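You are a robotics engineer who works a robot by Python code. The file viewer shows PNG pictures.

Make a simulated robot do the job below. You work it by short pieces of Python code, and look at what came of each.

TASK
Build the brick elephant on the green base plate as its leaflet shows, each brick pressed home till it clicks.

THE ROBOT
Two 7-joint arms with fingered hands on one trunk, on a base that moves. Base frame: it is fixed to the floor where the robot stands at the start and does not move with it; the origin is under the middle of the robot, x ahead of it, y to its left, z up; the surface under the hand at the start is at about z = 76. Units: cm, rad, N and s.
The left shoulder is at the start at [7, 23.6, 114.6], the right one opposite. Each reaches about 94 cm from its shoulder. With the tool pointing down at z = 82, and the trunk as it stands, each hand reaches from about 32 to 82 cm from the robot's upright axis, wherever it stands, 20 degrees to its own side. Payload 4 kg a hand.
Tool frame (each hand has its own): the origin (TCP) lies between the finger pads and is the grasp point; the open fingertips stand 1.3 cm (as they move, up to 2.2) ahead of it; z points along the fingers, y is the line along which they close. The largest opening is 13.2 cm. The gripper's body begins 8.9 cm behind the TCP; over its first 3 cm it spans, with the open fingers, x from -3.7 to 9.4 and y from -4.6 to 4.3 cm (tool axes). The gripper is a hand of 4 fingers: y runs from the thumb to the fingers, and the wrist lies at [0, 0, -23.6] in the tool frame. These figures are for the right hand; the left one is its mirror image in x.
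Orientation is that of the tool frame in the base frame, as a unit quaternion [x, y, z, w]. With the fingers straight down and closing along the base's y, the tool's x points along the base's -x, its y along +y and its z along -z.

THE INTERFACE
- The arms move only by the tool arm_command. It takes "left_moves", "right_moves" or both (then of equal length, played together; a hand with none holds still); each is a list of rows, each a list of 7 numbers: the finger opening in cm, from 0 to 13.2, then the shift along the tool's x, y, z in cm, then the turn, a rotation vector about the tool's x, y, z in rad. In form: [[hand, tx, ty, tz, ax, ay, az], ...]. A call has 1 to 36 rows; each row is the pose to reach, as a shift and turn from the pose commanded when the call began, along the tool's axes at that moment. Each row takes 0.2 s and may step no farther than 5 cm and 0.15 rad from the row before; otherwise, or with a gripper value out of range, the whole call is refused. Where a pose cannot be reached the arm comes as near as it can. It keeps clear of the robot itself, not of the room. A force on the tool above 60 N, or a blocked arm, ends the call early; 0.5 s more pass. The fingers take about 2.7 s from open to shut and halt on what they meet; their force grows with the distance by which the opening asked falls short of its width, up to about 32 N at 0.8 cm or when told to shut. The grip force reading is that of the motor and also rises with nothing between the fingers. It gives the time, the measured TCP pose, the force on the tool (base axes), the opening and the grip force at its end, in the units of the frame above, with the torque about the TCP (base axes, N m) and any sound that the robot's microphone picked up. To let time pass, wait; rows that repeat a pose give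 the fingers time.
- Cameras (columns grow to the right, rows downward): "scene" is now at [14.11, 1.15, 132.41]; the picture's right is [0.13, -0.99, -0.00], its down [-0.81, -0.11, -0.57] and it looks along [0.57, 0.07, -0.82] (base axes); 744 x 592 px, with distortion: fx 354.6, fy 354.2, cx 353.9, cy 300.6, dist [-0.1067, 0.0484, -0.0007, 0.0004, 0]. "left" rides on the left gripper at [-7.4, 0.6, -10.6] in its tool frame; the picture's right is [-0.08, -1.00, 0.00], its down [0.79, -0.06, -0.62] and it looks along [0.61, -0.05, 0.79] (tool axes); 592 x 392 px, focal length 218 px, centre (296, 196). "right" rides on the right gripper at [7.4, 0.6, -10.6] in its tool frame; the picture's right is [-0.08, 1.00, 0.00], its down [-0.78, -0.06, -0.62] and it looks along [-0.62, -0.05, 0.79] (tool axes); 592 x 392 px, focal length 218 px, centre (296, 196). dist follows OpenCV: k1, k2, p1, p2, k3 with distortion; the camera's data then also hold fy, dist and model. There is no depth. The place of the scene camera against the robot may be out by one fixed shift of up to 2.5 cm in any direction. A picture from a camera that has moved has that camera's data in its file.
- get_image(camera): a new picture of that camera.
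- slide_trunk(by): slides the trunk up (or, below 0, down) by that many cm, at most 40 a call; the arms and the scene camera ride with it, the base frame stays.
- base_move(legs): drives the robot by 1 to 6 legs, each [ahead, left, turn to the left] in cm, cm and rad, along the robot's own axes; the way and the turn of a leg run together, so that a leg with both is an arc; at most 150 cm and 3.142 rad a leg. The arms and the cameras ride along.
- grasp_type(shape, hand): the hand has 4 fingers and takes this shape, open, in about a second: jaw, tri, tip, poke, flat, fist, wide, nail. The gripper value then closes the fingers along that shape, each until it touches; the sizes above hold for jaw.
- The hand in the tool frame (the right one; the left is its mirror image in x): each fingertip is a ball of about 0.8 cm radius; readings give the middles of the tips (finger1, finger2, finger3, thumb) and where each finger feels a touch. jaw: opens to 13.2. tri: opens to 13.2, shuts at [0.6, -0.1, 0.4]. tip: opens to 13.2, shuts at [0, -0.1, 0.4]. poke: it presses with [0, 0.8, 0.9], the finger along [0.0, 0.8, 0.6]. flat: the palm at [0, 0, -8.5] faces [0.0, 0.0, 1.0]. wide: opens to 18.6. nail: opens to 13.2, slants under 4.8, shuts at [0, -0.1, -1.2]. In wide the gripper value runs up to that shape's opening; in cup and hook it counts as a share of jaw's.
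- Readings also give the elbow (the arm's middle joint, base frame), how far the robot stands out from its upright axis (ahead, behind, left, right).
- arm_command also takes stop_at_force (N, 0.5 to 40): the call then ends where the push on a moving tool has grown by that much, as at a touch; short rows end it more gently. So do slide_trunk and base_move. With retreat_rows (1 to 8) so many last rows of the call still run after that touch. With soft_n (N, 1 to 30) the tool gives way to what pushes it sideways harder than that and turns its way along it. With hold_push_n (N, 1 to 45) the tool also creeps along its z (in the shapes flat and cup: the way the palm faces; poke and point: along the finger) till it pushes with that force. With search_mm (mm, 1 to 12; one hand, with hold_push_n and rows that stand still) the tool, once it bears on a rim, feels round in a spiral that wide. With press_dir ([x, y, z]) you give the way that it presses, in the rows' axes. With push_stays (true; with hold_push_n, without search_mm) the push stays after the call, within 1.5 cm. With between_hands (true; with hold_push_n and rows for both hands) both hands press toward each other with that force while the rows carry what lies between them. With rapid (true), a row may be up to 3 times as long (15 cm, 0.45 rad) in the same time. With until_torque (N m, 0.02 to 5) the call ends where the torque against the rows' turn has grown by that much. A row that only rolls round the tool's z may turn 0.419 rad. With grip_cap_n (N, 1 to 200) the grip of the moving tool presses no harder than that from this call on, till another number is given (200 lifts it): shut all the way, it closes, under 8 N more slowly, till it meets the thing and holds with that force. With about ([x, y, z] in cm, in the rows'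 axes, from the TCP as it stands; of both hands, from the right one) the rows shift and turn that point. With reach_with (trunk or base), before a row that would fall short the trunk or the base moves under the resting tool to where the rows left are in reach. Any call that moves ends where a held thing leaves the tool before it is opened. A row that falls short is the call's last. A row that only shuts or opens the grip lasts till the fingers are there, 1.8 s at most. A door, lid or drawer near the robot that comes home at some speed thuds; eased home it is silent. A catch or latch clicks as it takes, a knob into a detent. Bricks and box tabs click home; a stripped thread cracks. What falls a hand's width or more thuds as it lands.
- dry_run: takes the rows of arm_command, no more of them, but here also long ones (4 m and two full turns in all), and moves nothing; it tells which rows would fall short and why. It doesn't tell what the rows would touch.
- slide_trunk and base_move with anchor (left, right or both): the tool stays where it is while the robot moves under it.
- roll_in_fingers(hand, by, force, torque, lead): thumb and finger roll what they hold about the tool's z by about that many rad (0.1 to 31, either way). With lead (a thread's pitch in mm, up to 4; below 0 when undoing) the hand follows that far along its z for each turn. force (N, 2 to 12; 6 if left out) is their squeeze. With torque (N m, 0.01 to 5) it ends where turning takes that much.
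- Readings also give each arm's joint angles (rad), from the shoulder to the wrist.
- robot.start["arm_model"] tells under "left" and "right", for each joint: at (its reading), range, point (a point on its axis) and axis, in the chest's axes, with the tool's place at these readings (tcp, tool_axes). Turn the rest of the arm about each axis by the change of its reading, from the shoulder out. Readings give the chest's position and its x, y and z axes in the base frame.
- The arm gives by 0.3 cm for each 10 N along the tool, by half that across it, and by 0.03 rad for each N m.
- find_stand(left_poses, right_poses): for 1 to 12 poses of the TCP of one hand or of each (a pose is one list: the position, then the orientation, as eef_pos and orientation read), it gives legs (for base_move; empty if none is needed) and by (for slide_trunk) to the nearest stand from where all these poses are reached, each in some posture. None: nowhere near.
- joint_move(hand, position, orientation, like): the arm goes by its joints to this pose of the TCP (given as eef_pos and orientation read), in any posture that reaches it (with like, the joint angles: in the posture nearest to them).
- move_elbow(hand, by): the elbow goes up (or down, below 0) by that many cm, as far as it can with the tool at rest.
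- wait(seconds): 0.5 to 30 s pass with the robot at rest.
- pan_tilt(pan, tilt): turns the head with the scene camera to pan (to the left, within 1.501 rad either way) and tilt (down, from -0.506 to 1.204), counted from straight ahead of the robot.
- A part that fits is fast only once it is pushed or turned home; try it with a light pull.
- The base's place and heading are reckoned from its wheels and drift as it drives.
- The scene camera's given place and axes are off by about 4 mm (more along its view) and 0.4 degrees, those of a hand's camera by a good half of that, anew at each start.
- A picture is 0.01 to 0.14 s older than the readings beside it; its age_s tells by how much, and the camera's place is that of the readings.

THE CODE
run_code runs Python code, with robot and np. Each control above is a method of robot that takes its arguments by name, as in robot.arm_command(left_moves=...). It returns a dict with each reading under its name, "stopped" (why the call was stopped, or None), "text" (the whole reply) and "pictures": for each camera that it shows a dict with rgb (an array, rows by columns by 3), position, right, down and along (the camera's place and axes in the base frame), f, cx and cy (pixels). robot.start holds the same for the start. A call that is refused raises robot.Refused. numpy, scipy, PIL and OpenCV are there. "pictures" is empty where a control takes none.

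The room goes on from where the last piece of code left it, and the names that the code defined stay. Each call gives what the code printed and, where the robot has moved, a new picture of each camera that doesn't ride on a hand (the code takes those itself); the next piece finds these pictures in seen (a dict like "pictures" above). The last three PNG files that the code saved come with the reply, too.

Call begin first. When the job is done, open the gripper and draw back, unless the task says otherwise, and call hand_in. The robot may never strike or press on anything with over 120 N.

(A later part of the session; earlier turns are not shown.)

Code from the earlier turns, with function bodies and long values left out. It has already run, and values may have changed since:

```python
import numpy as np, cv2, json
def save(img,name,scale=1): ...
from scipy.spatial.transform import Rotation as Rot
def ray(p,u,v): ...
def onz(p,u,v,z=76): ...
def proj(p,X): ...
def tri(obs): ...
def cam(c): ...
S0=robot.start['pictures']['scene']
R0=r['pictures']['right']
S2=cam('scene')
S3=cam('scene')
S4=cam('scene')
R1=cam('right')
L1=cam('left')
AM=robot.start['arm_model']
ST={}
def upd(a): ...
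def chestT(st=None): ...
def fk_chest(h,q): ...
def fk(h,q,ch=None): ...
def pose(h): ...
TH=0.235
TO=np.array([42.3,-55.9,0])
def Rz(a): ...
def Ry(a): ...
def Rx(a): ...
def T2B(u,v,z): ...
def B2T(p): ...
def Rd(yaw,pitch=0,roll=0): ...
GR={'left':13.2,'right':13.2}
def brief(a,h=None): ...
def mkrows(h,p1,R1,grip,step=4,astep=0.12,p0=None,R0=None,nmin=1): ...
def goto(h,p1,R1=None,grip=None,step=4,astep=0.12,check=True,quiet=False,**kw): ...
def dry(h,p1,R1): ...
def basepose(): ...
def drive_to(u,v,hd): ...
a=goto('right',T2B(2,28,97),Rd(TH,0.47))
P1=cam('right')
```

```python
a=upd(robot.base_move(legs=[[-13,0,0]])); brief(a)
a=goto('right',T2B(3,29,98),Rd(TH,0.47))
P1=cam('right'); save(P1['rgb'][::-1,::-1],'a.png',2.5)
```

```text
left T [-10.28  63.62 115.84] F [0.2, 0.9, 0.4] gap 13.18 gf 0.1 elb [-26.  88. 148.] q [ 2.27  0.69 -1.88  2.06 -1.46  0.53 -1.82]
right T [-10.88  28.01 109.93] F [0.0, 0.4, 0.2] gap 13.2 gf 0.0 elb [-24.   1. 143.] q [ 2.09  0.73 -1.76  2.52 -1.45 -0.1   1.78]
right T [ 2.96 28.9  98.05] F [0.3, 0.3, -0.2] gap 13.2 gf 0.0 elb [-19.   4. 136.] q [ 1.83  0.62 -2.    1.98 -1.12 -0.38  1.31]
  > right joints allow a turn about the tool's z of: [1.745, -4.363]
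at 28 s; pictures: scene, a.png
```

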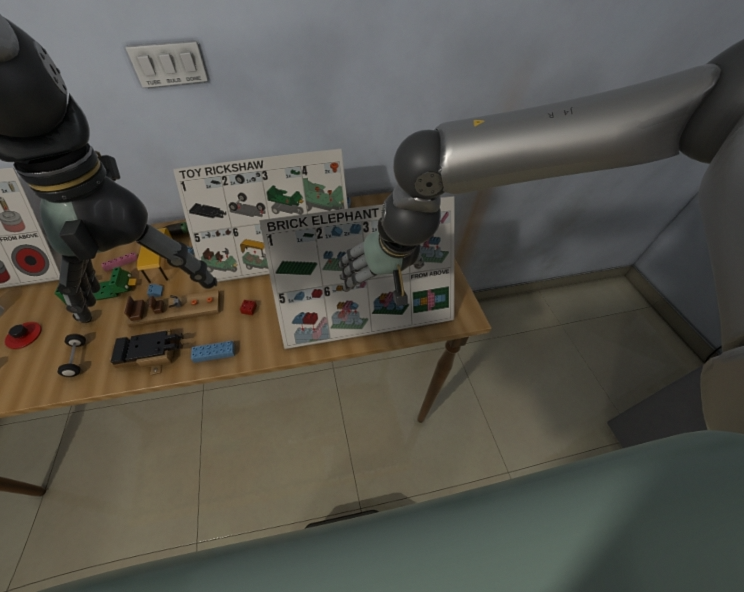

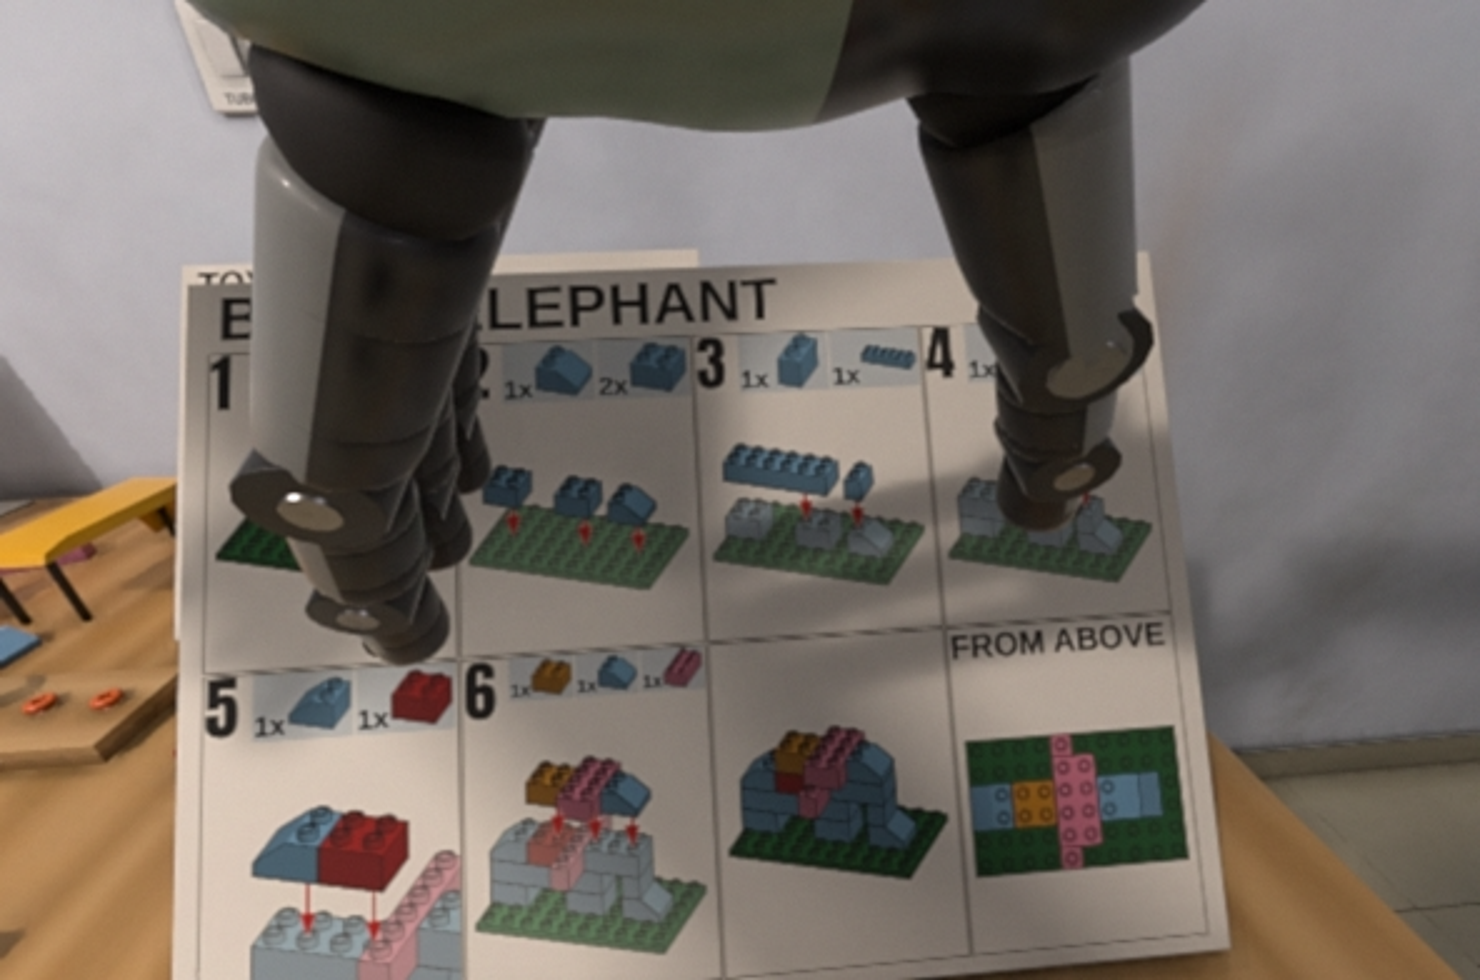

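```python
def unflip(x,y,s): return 591.5-(x+0.5)/s+0.5-0.5+0.0, 391.5-(y+0.5)/s
Sx=seen['scene']
for n,a_,b_ in [('TL',(188,285),(261,220)),('TR',(1150,252),(454,197)),('BR',(1229,950),(455,319))]:
    X,e=tri([(P1,*unflip(*a_,2.5)),(Sx,*b_)]); print(n,B2T(X),e)
print(B2T(onz(Sx,283,347)),B2T(onz(Sx,455,319)),B2T(onz(P1,*unflip(1229,950,2.5))),B2T(onz(Sx,492,331)))
```

```text
TL [ 17.51  50.46 103.04] [[-4.0, 3.5], [-1.2, 2.3]]
TR [ 17.99   8.95 102.78] [[2.4, 0.5], [1.0, 0.6]]
BR [ 2.64  9.47 77.86] [[-1.2, 6.3], [-1.0, 2.2]]
[ 4.83 50.99 76.  ] [ 4.37  8.08 76.  ] [ 2.88  8.68 76.  ] [-0.95  0.33 76.  ]
at 28 s; pictures: none, as the robot has not moved
```

```python
def leafpt(v,s,off=0): # s along slope from the bottom
    return T2B(4+s*0.454-off*0.891,v,76+s*0.891+off*0.454)
def rect(p,v0,v1,s0,s1,sc=50):
    vs=np.arange(v0,v1,-1/sc); ss=np.arange(s1,s0,-1/sc)
    V,S=np.meshgrid(vs,ss)
    X=np.stack([4+S*0.454,V,76+S*0.891],-1).reshape(-1,3)@Rz(TH).T+TO
    uv=proj(p,X).reshape(V.shape+(2,)).astype(np.float32)
    return cv2.remap(p['rgb'],uv[...,0],uv[...,1],cv2.INTER_LANCZOS4)
def bright(im,g=None):
    im=im.astype(float); g=g or 235/np.percentile(im,98); return np.clip(im*g,0,255).astype(np.uint8)
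LP={}
for name,v,s in [('23',29,21),('4',15,21),('78',19,9.5),('56',39,9.5)]:
    a=goto('right',leafpt(v,s,5.8),Rd(TH,0.47),step=2,stop_at_force=4) 
    LP[name]=cam('right')
save(bright(rect(LP['23'],41,18,12,28,60)),'a.png')
save(np.hstack([bright(rect(LP['4'],21,7,12,28,45)),bright(rect(LP['56'],50,28,0,16,45))]),'b.png')
save(bright(rect(LP['78'],31,7,0,16,60)),'c.png')
```

```text
right T [ 8.46 29.06 97.4 ] F [0.0, -0.2, 0.4] gap 13.2 gf 0.1 elb [-18.   5. 136.] q [ 1.8   0.57 -2.01  1.79 -1.04 -0.33  1.17]
  > right joints allow a turn about the tool's z of: [1.92, -4.363]
right T [ 8.31 15.02 97.26] F [-0.4, -0.2, -0.5] gap 13.2 gf 0.1 elb [-25.  -4. 135.] q [ 1.84  0.9  -2.09  1.8  -0.94 -0.26  0.85]
  > right joints allow a turn about the tool's z of: [2.269, -4.014]
right T [ 3.14 19.08 87.09] F [0.0, 0.7, -0.3] gap 13.2 gf 0.1 elb [-23.  -3. 130.] q [ 1.66  0.84 -2.17  1.89 -0.77 -0.49  0.92]
  > right joints allow a turn about the tool's z of: [2.269, -4.014]
right T [ 3.43 38.88 87.23] F [0.5, -0.1, -0.7] gap 13.2 gf 0.0 elb [-14.  13. 128.] q [ 1.57  0.32 -2.    1.73 -1.05 -0.53  1.38]
  > right joints allow a turn about the tool's z of: [1.92, -4.712]
at 52 s; pictures: scene, a.png, b.png, c.png
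```

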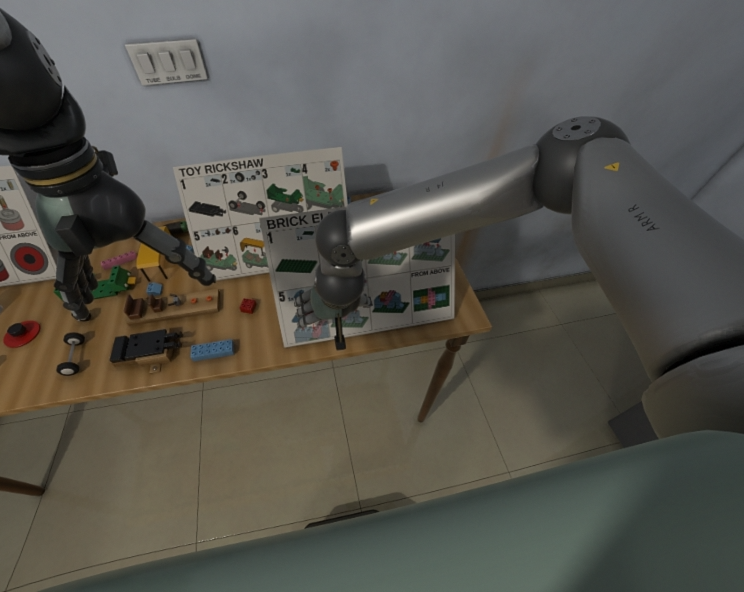

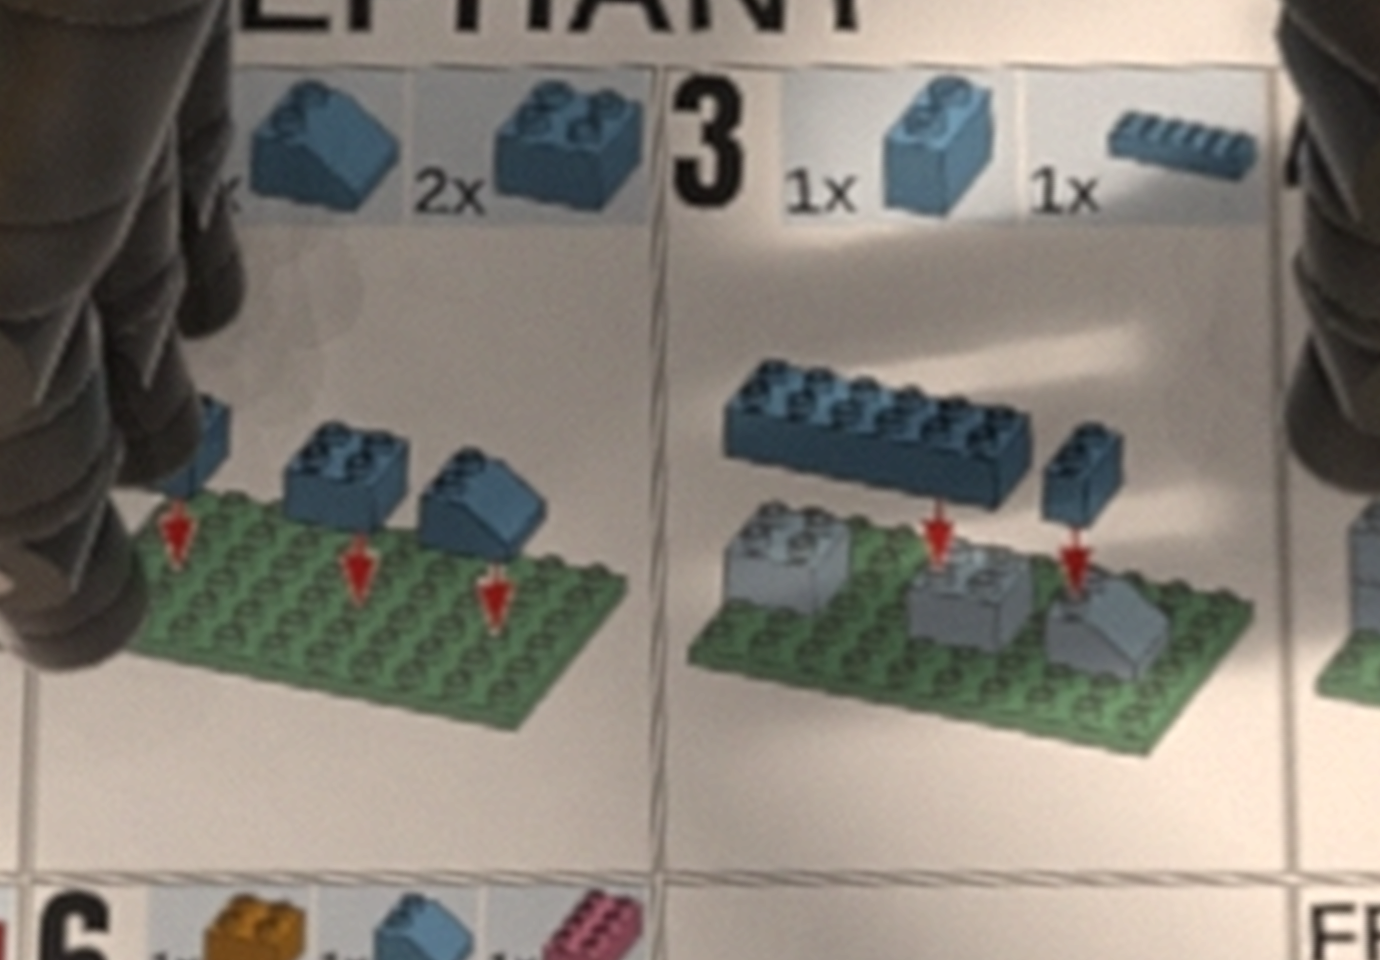

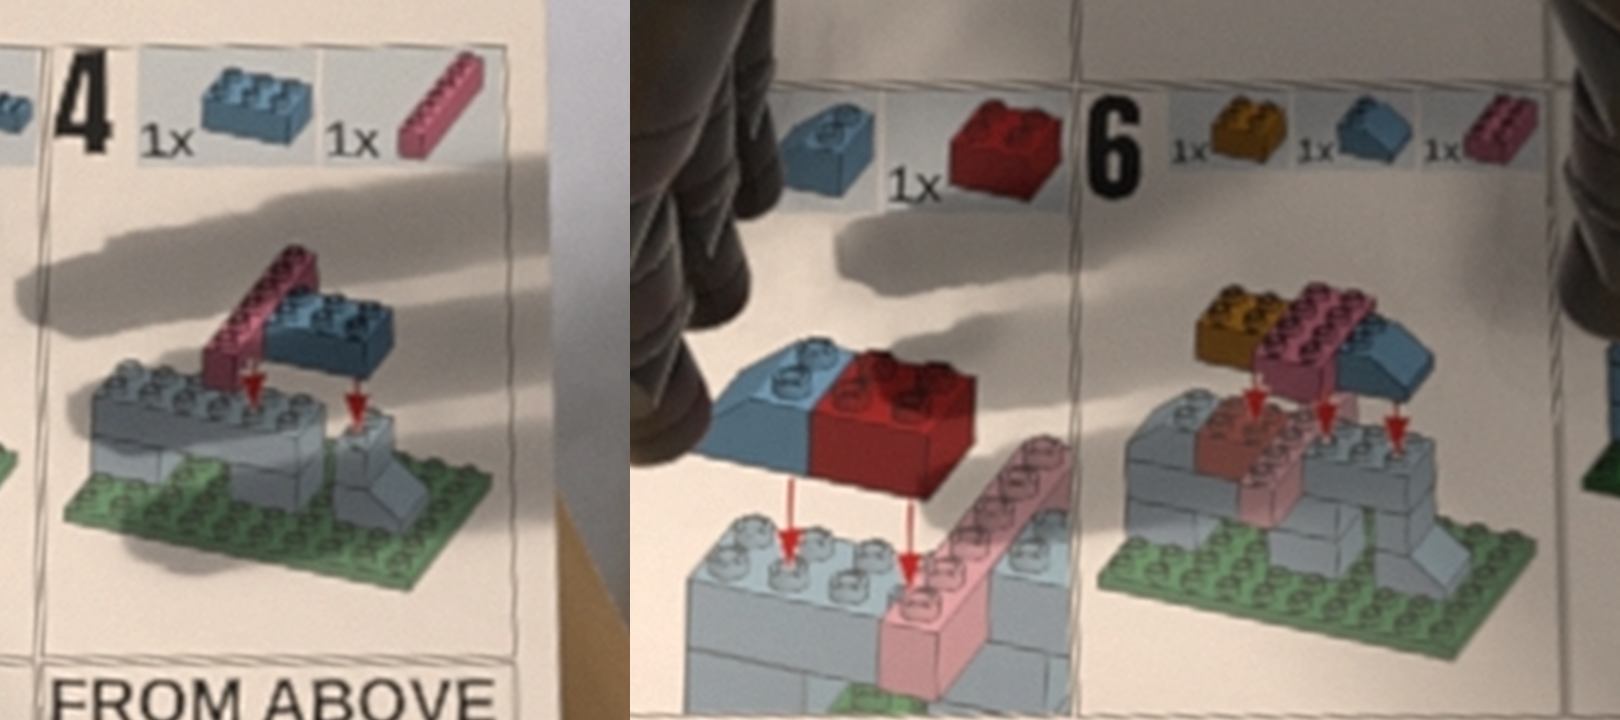

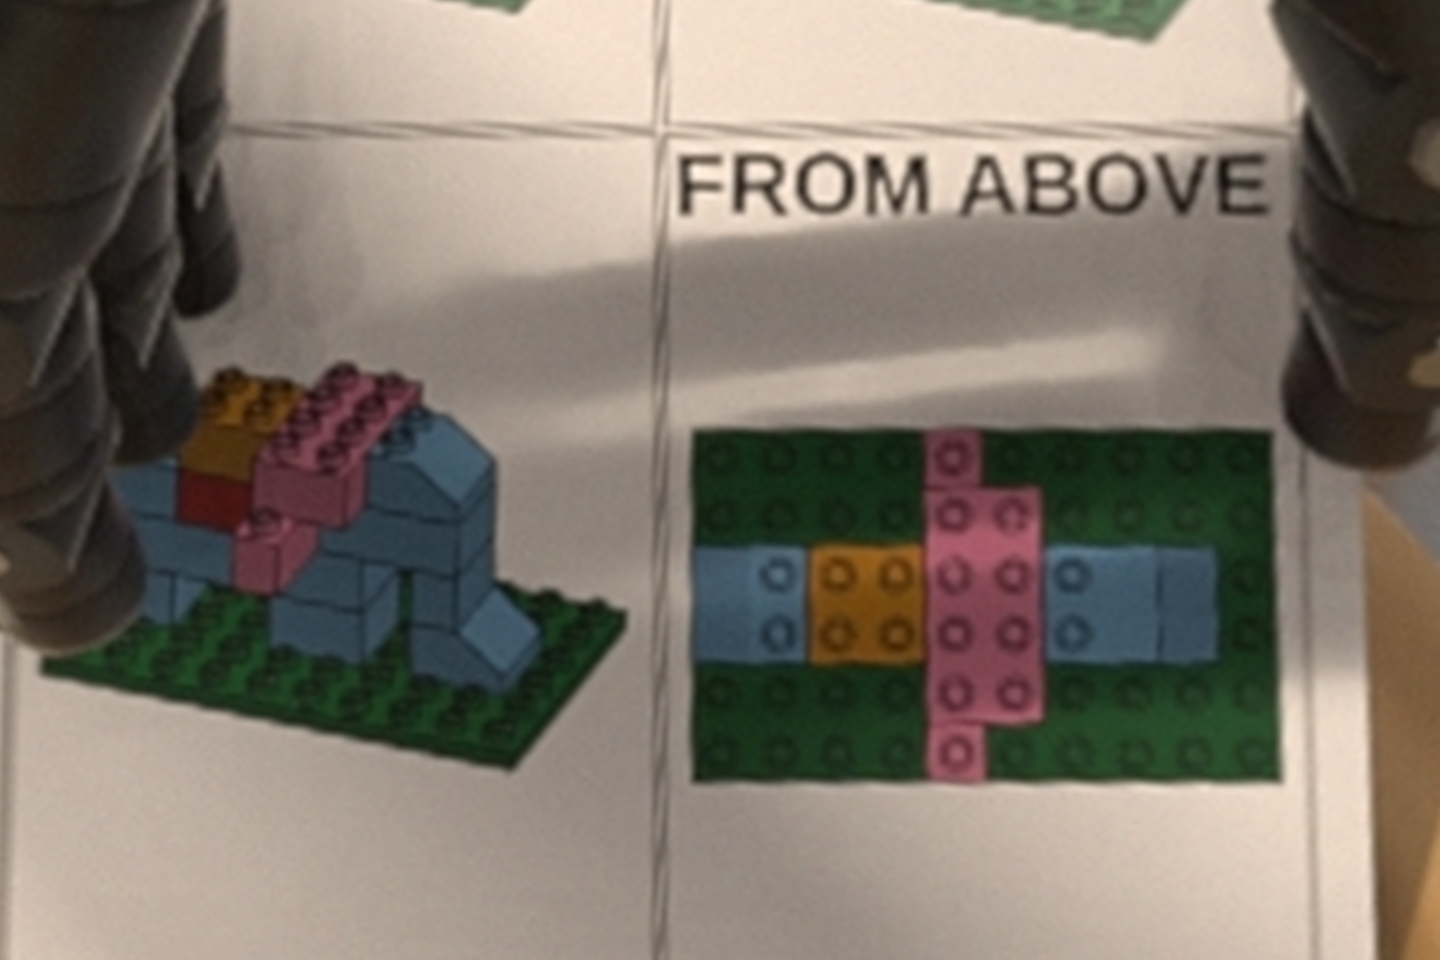

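```python
a=goto('right',T2B(-3,30,100),Rd(TH,0.3))
a=goto('right',T2B(0,25,120),Rd(TH,0.0))
a=upd(robot.slide_trunk(by=5))
a=drive_to(-32,40,0); brief(a)
print(dry('right',T2B(38,16,118),Rd(TH,0)))
```

```text
right T [-3.01 29.94 99.9 ] F [0.4, -0.5, -0.3] gap 13.2 gf 0.0 elb [-20.   4. 138.] q [ 1.91  0.62 -1.95  2.09 -1.25 -0.15  1.44]
  > right joints allow a turn about the tool's z of: [1.571, -4.538]
right T [ -0.25  25.02 120.01] F [-0.4, 0.1, -0.1] gap 13.2 gf 0.0 elb [-26.   8. 153.] q [ 2.44  0.45 -2.24  1.63 -1.32  0.74  1.02]
  > right joints allow a turn about the tool's z of: [1.92, -4.189]
base T [-31.91  39.5    0.  ] 0.0050000000000000044 None
left T [ 12.95  58.36 120.66] F [0.1, 0.3, 0.1] gap 13.18 gf 0.1 elb [ -3.  83. 152.] q [ 2.28  0.69 -1.88  2.06 -1.46  0.55 -1.82]
right T [ 22.96  19.94 124.9 ] F [-0.6, -0.1, -0.5] gap 13.2 gf 0.1 elb [ -2.   3. 157.] q [ 2.43  0.45 -2.24  1.63 -1.32  0.74  1.01]
every row is in reach
right fingertips at the last pose, as now bent (base frame): [[71.7, -24.7, 117.6], [73.9, -24.2, 117.6], [76.2, -23.6, 117.6], [77.4, -38.7, 117.7]]
at 60 s; pictures: scene
```

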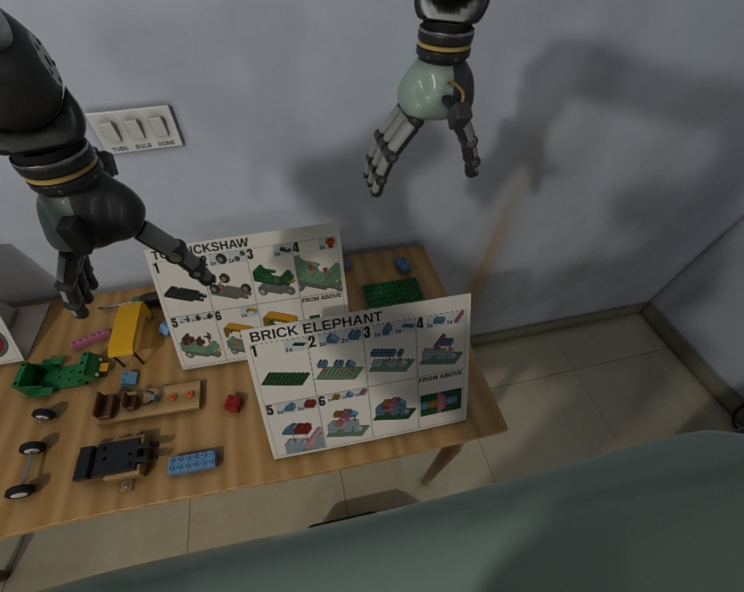

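```python
a=goto('right',T2B(43,20,114),Rd(TH+np.pi/2,0.0))
P2=cam('right'); save(bright(P2['rgb'][::-1,::-1]),'a.png',2.5)
```

```text
right T [ 39.32  20.07 116.06] F [-0.3, 0.4, 0.1] gap 13.2 gf 0.1 elb [  8.  19. 144.] q [ 1.92 -0.02 -2.5   0.51 -1.43  0.97 -0.86]
  > right hand out of reach, approached as far as the arm can: row 12 (row 12: joint 3 at its end (1 is at the shoulder); short by 1.0 cm and 0.052 rad)
  > right joints allow a turn about the tool's z of: [3.84, -2.269]
at 63 s; pictures: scene, a.png
```

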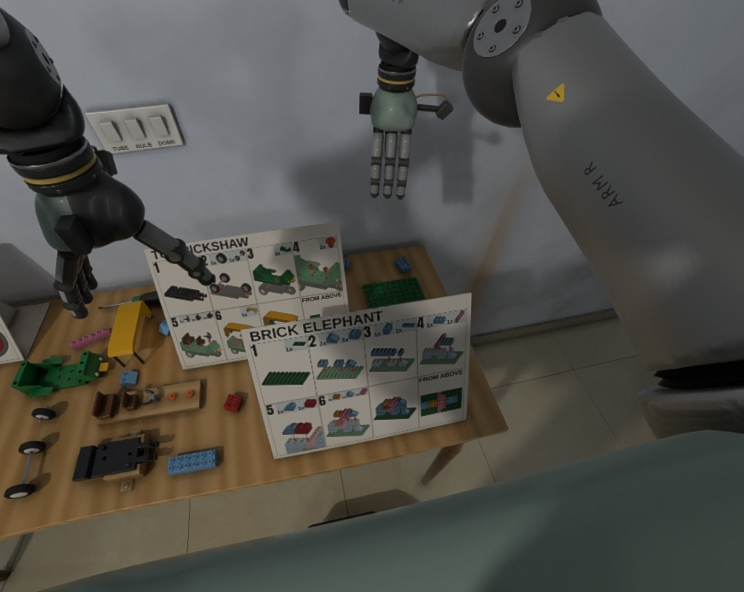

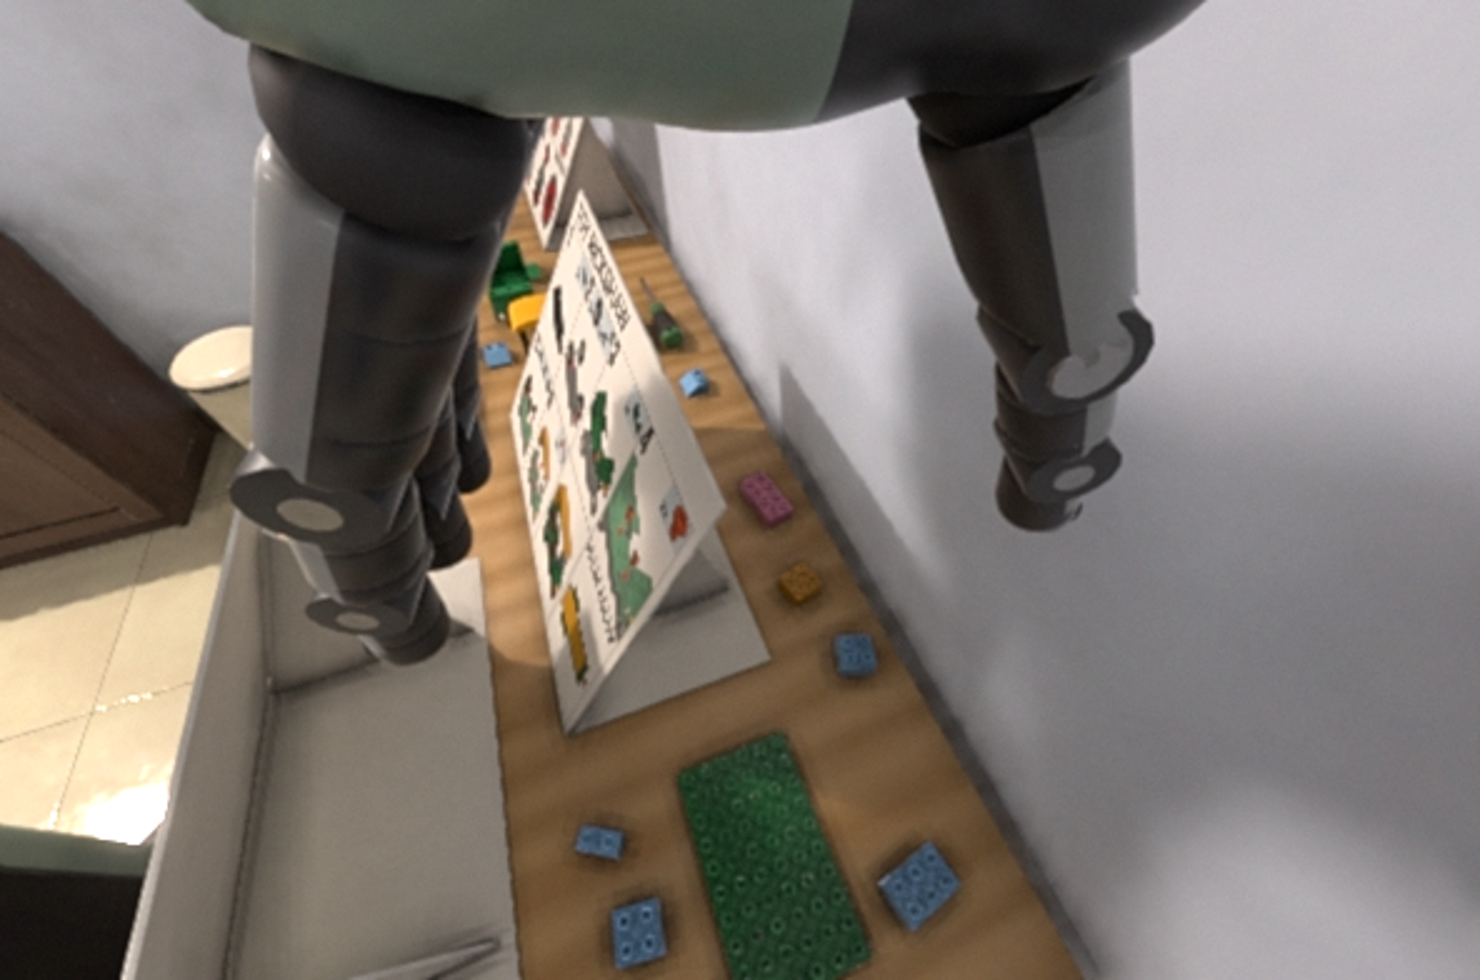

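```python
def unflip(x,y,s): return 591-((x+0.5)/s-0.5), 391-((y+0.5)/s-0.5)
for n,xy in dict(slope3=(694,380),pink24=(767,496),orange=(800,580),b22b=(856,651),b23=(921,884),b12=(600,843),b22a=(638,935),slope1=(497,353)).items(): print(n,B2T(onz(P2,*unflip(*xy,2.5),77.9)))
for n,xy in dict(rbase1=(568,735),rbase2=(771,660),p1=(678,773),p2=(782,730),p3=(873,958),edge1=(1085,975),edge2=(790,465),ebase=(480,559),ebase2=(520,975),sd=(675,350)).items(): print(n,B2T(onz(P2,*unflip(*xy,2.5),76)))
Sx=seen['scene']
for a_,b_ in [((727,510),(340,223)),((581,190),(145,251))]:
    X,e=tri([(P2,*unflip(*a_,2.5)),(Sx,*b_)]); print(B2T(X),e)
print('wall',B2T(onz(Sx,643,309,0)),B2T(onz(Sx,480,345,0)))
print('switch',[ (B2T(tri([(Sx,*a_),(S3,b_[0]/1.6,b_[1]/1.6)])[0])) for a_,b_ in [((184,143),(283,331)),((174,105),(261,274))]])
save(bright(P2['rgb'][::-1,::-1][120:392,220:420]),'a.png',4.5)
```

```text
slope3 [51.34 68.81 77.9 ]
pink24 [53.05 47.03 77.9 ]
orange [52.09 35.99 77.9 ]
b22b [53.86 27.45 77.9 ]
b23 [49.97 10.31 77.9 ]
b12 [28.7  20.94 77.9 ]
b22a [30.07 14.71 77.9 ]
slope1 [26.91 83.99 77.9 ]
rbase1 [27.39 30.07 76.  ]
rbase2 [46.55 30.05 76.  ]
p1 [35.51 23.85 76.  ]
p2 [45.03 23.92 76.  ]
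p3 [45.01  7.74 76.  ]
edge1 [58.39  1.76 76.  ]
edge2 [58.17 51.81 76.  ]
ebase [21.55 51.16 76.  ]
ebase2 [21.64 15.55 76.  ]
sd [51.31 78.39 76.  ]
[ 42.16  29.26 103.25] [[-0.0, 0.1], [0.0, 0.0]]
[ 41.93  70.31 103.2 ] [[-0.1, 0.2], [0.1, 0.2]]
wall [  62.33 -145.01    0.  ] [ 59.89 -42.43   0.  ]
switch [array([ 58.81,  59.5 , 116.51]), array([ 61.23,  59.23, 123.62])]
at 63 s; pictures: a.png
```

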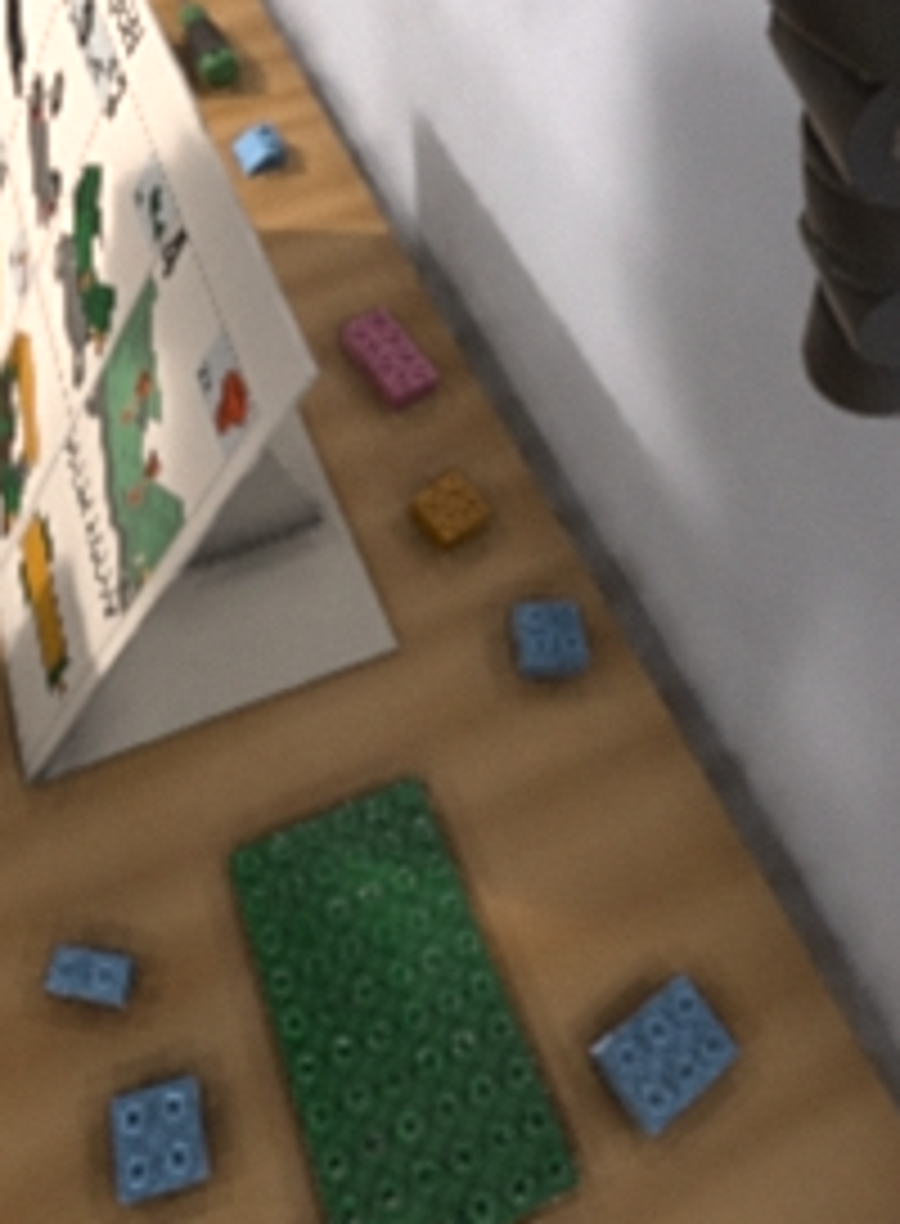

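```python
a=goto('right',T2B(15,30,122),Rd(TH,0.0))
a=upd(robot.pan_tilt(pan=-0.2,tilt=0.3))
ims=[];ims2=[]
for sh in ['jaw','tri','tip','nail']:
    a=upd(robot.grasp_type(shape=sh,hand='right'))
    print(sh,'open',a['right_fingertips'])
    a=upd(robot.arm_command(right_moves=[[3.2,0,0,0,0,0,0]]*3)); GR['right']=3.2
    print(sh,a['right_finger_gap'],a['right_fingertips'])
    s=cam('scene'); c=proj(s,pose('right')[0]+[0,0,8])[0].astype(int)
    ims.append(s['rgb'][c[1]-100:c[1]+80,c[0]-100:c[0]+100]); ims2.append(cam('right')['rgb'][::-1,::-1])
save(bright(np.vstack([np.hstack(ims[:2]),np.hstack(ims[2:])])),'a.png',3.2)
save(bright(np.vstack([np.hstack(ims2[:2]),np.hstack(ims2[2:])])),'b.png',1.3)
im=cv2.resize(s['rgb'],None,fx=2,fy=2,interpolation=cv2.INTER_CUBIC)
for h in('left','right'):
    p_,R_,pts=fk(h,ST[h+'_joint angles'])
    for X in list(pts[3:])+[p_]:
        c=proj(s,X)[0]; d=(X-s['position'])@s['along']
        if d>5: cv2.circle(im,tuple((c*2).astype(int)),int(2*354*4.5/d),(255,255,0),1)
save(im,'c.png')
```

```text
right T [ 14.89  30.13 121.86] F [-0.2, -0.4, 0.2] gap 13.2 gf 0.1 elb [ -1.   5. 157.] q [ 2.38  0.41 -2.    1.93 -1.24  0.65  1.46]
  > right joints allow a turn about the tool's z of: [1.571, -4.712]
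jaw open [[2.32, 7.41, 0.5], [0.03, 7.39, 0.6], [-2.27, 7.39, 0.5], [0.04, -7.52, 0.37]]
jaw 3.25 [[2.32, 2.4, 0.48], [-0.07, 2.35, 0.47], [-2.32, 2.4, 0.43], [-0.06, -2.59, 0.26]]
tri open [[2.28, 7.2, 0.59], [0.02, 7.21, 0.61], [-2.31, 9.94, -0.98], [-0.02, -7.25, 0.51]]
tri 3.26 [[2.33, 2.33, 0.45], [0.04, 2.24, 0.41], [-2.34, 9.8, -0.8], [-0.04, -2.59, 0.22]]
tip open [[2.36, 9.95, -0.99], [0.07, 7.34, 0.5], [-2.33, 10.11, -1.05], [-0.05, -7.15, 0.59]]
tip 3.04 [[2.28, 10.27, -1.33], [0.09, 2.47, 0.45], [-2.32, 10.2, -1.13], [0.03, -2.58, 0.35]]
nail open [[2.28, 10.27, -1.33], [0.03, 7.34, 0.52], [-2.32, 10.2, -1.13], [-0.02, -7.19, 0.5]]
nail 3.12 [[2.28, 10.27, -1.33], [-0.05, 2.4, -1.11], [-2.36, 10.08, -1.14], [0.03, -2.61, -1.37]]
at 83 s; pictures: scene, a.png, b.png, c.png
```

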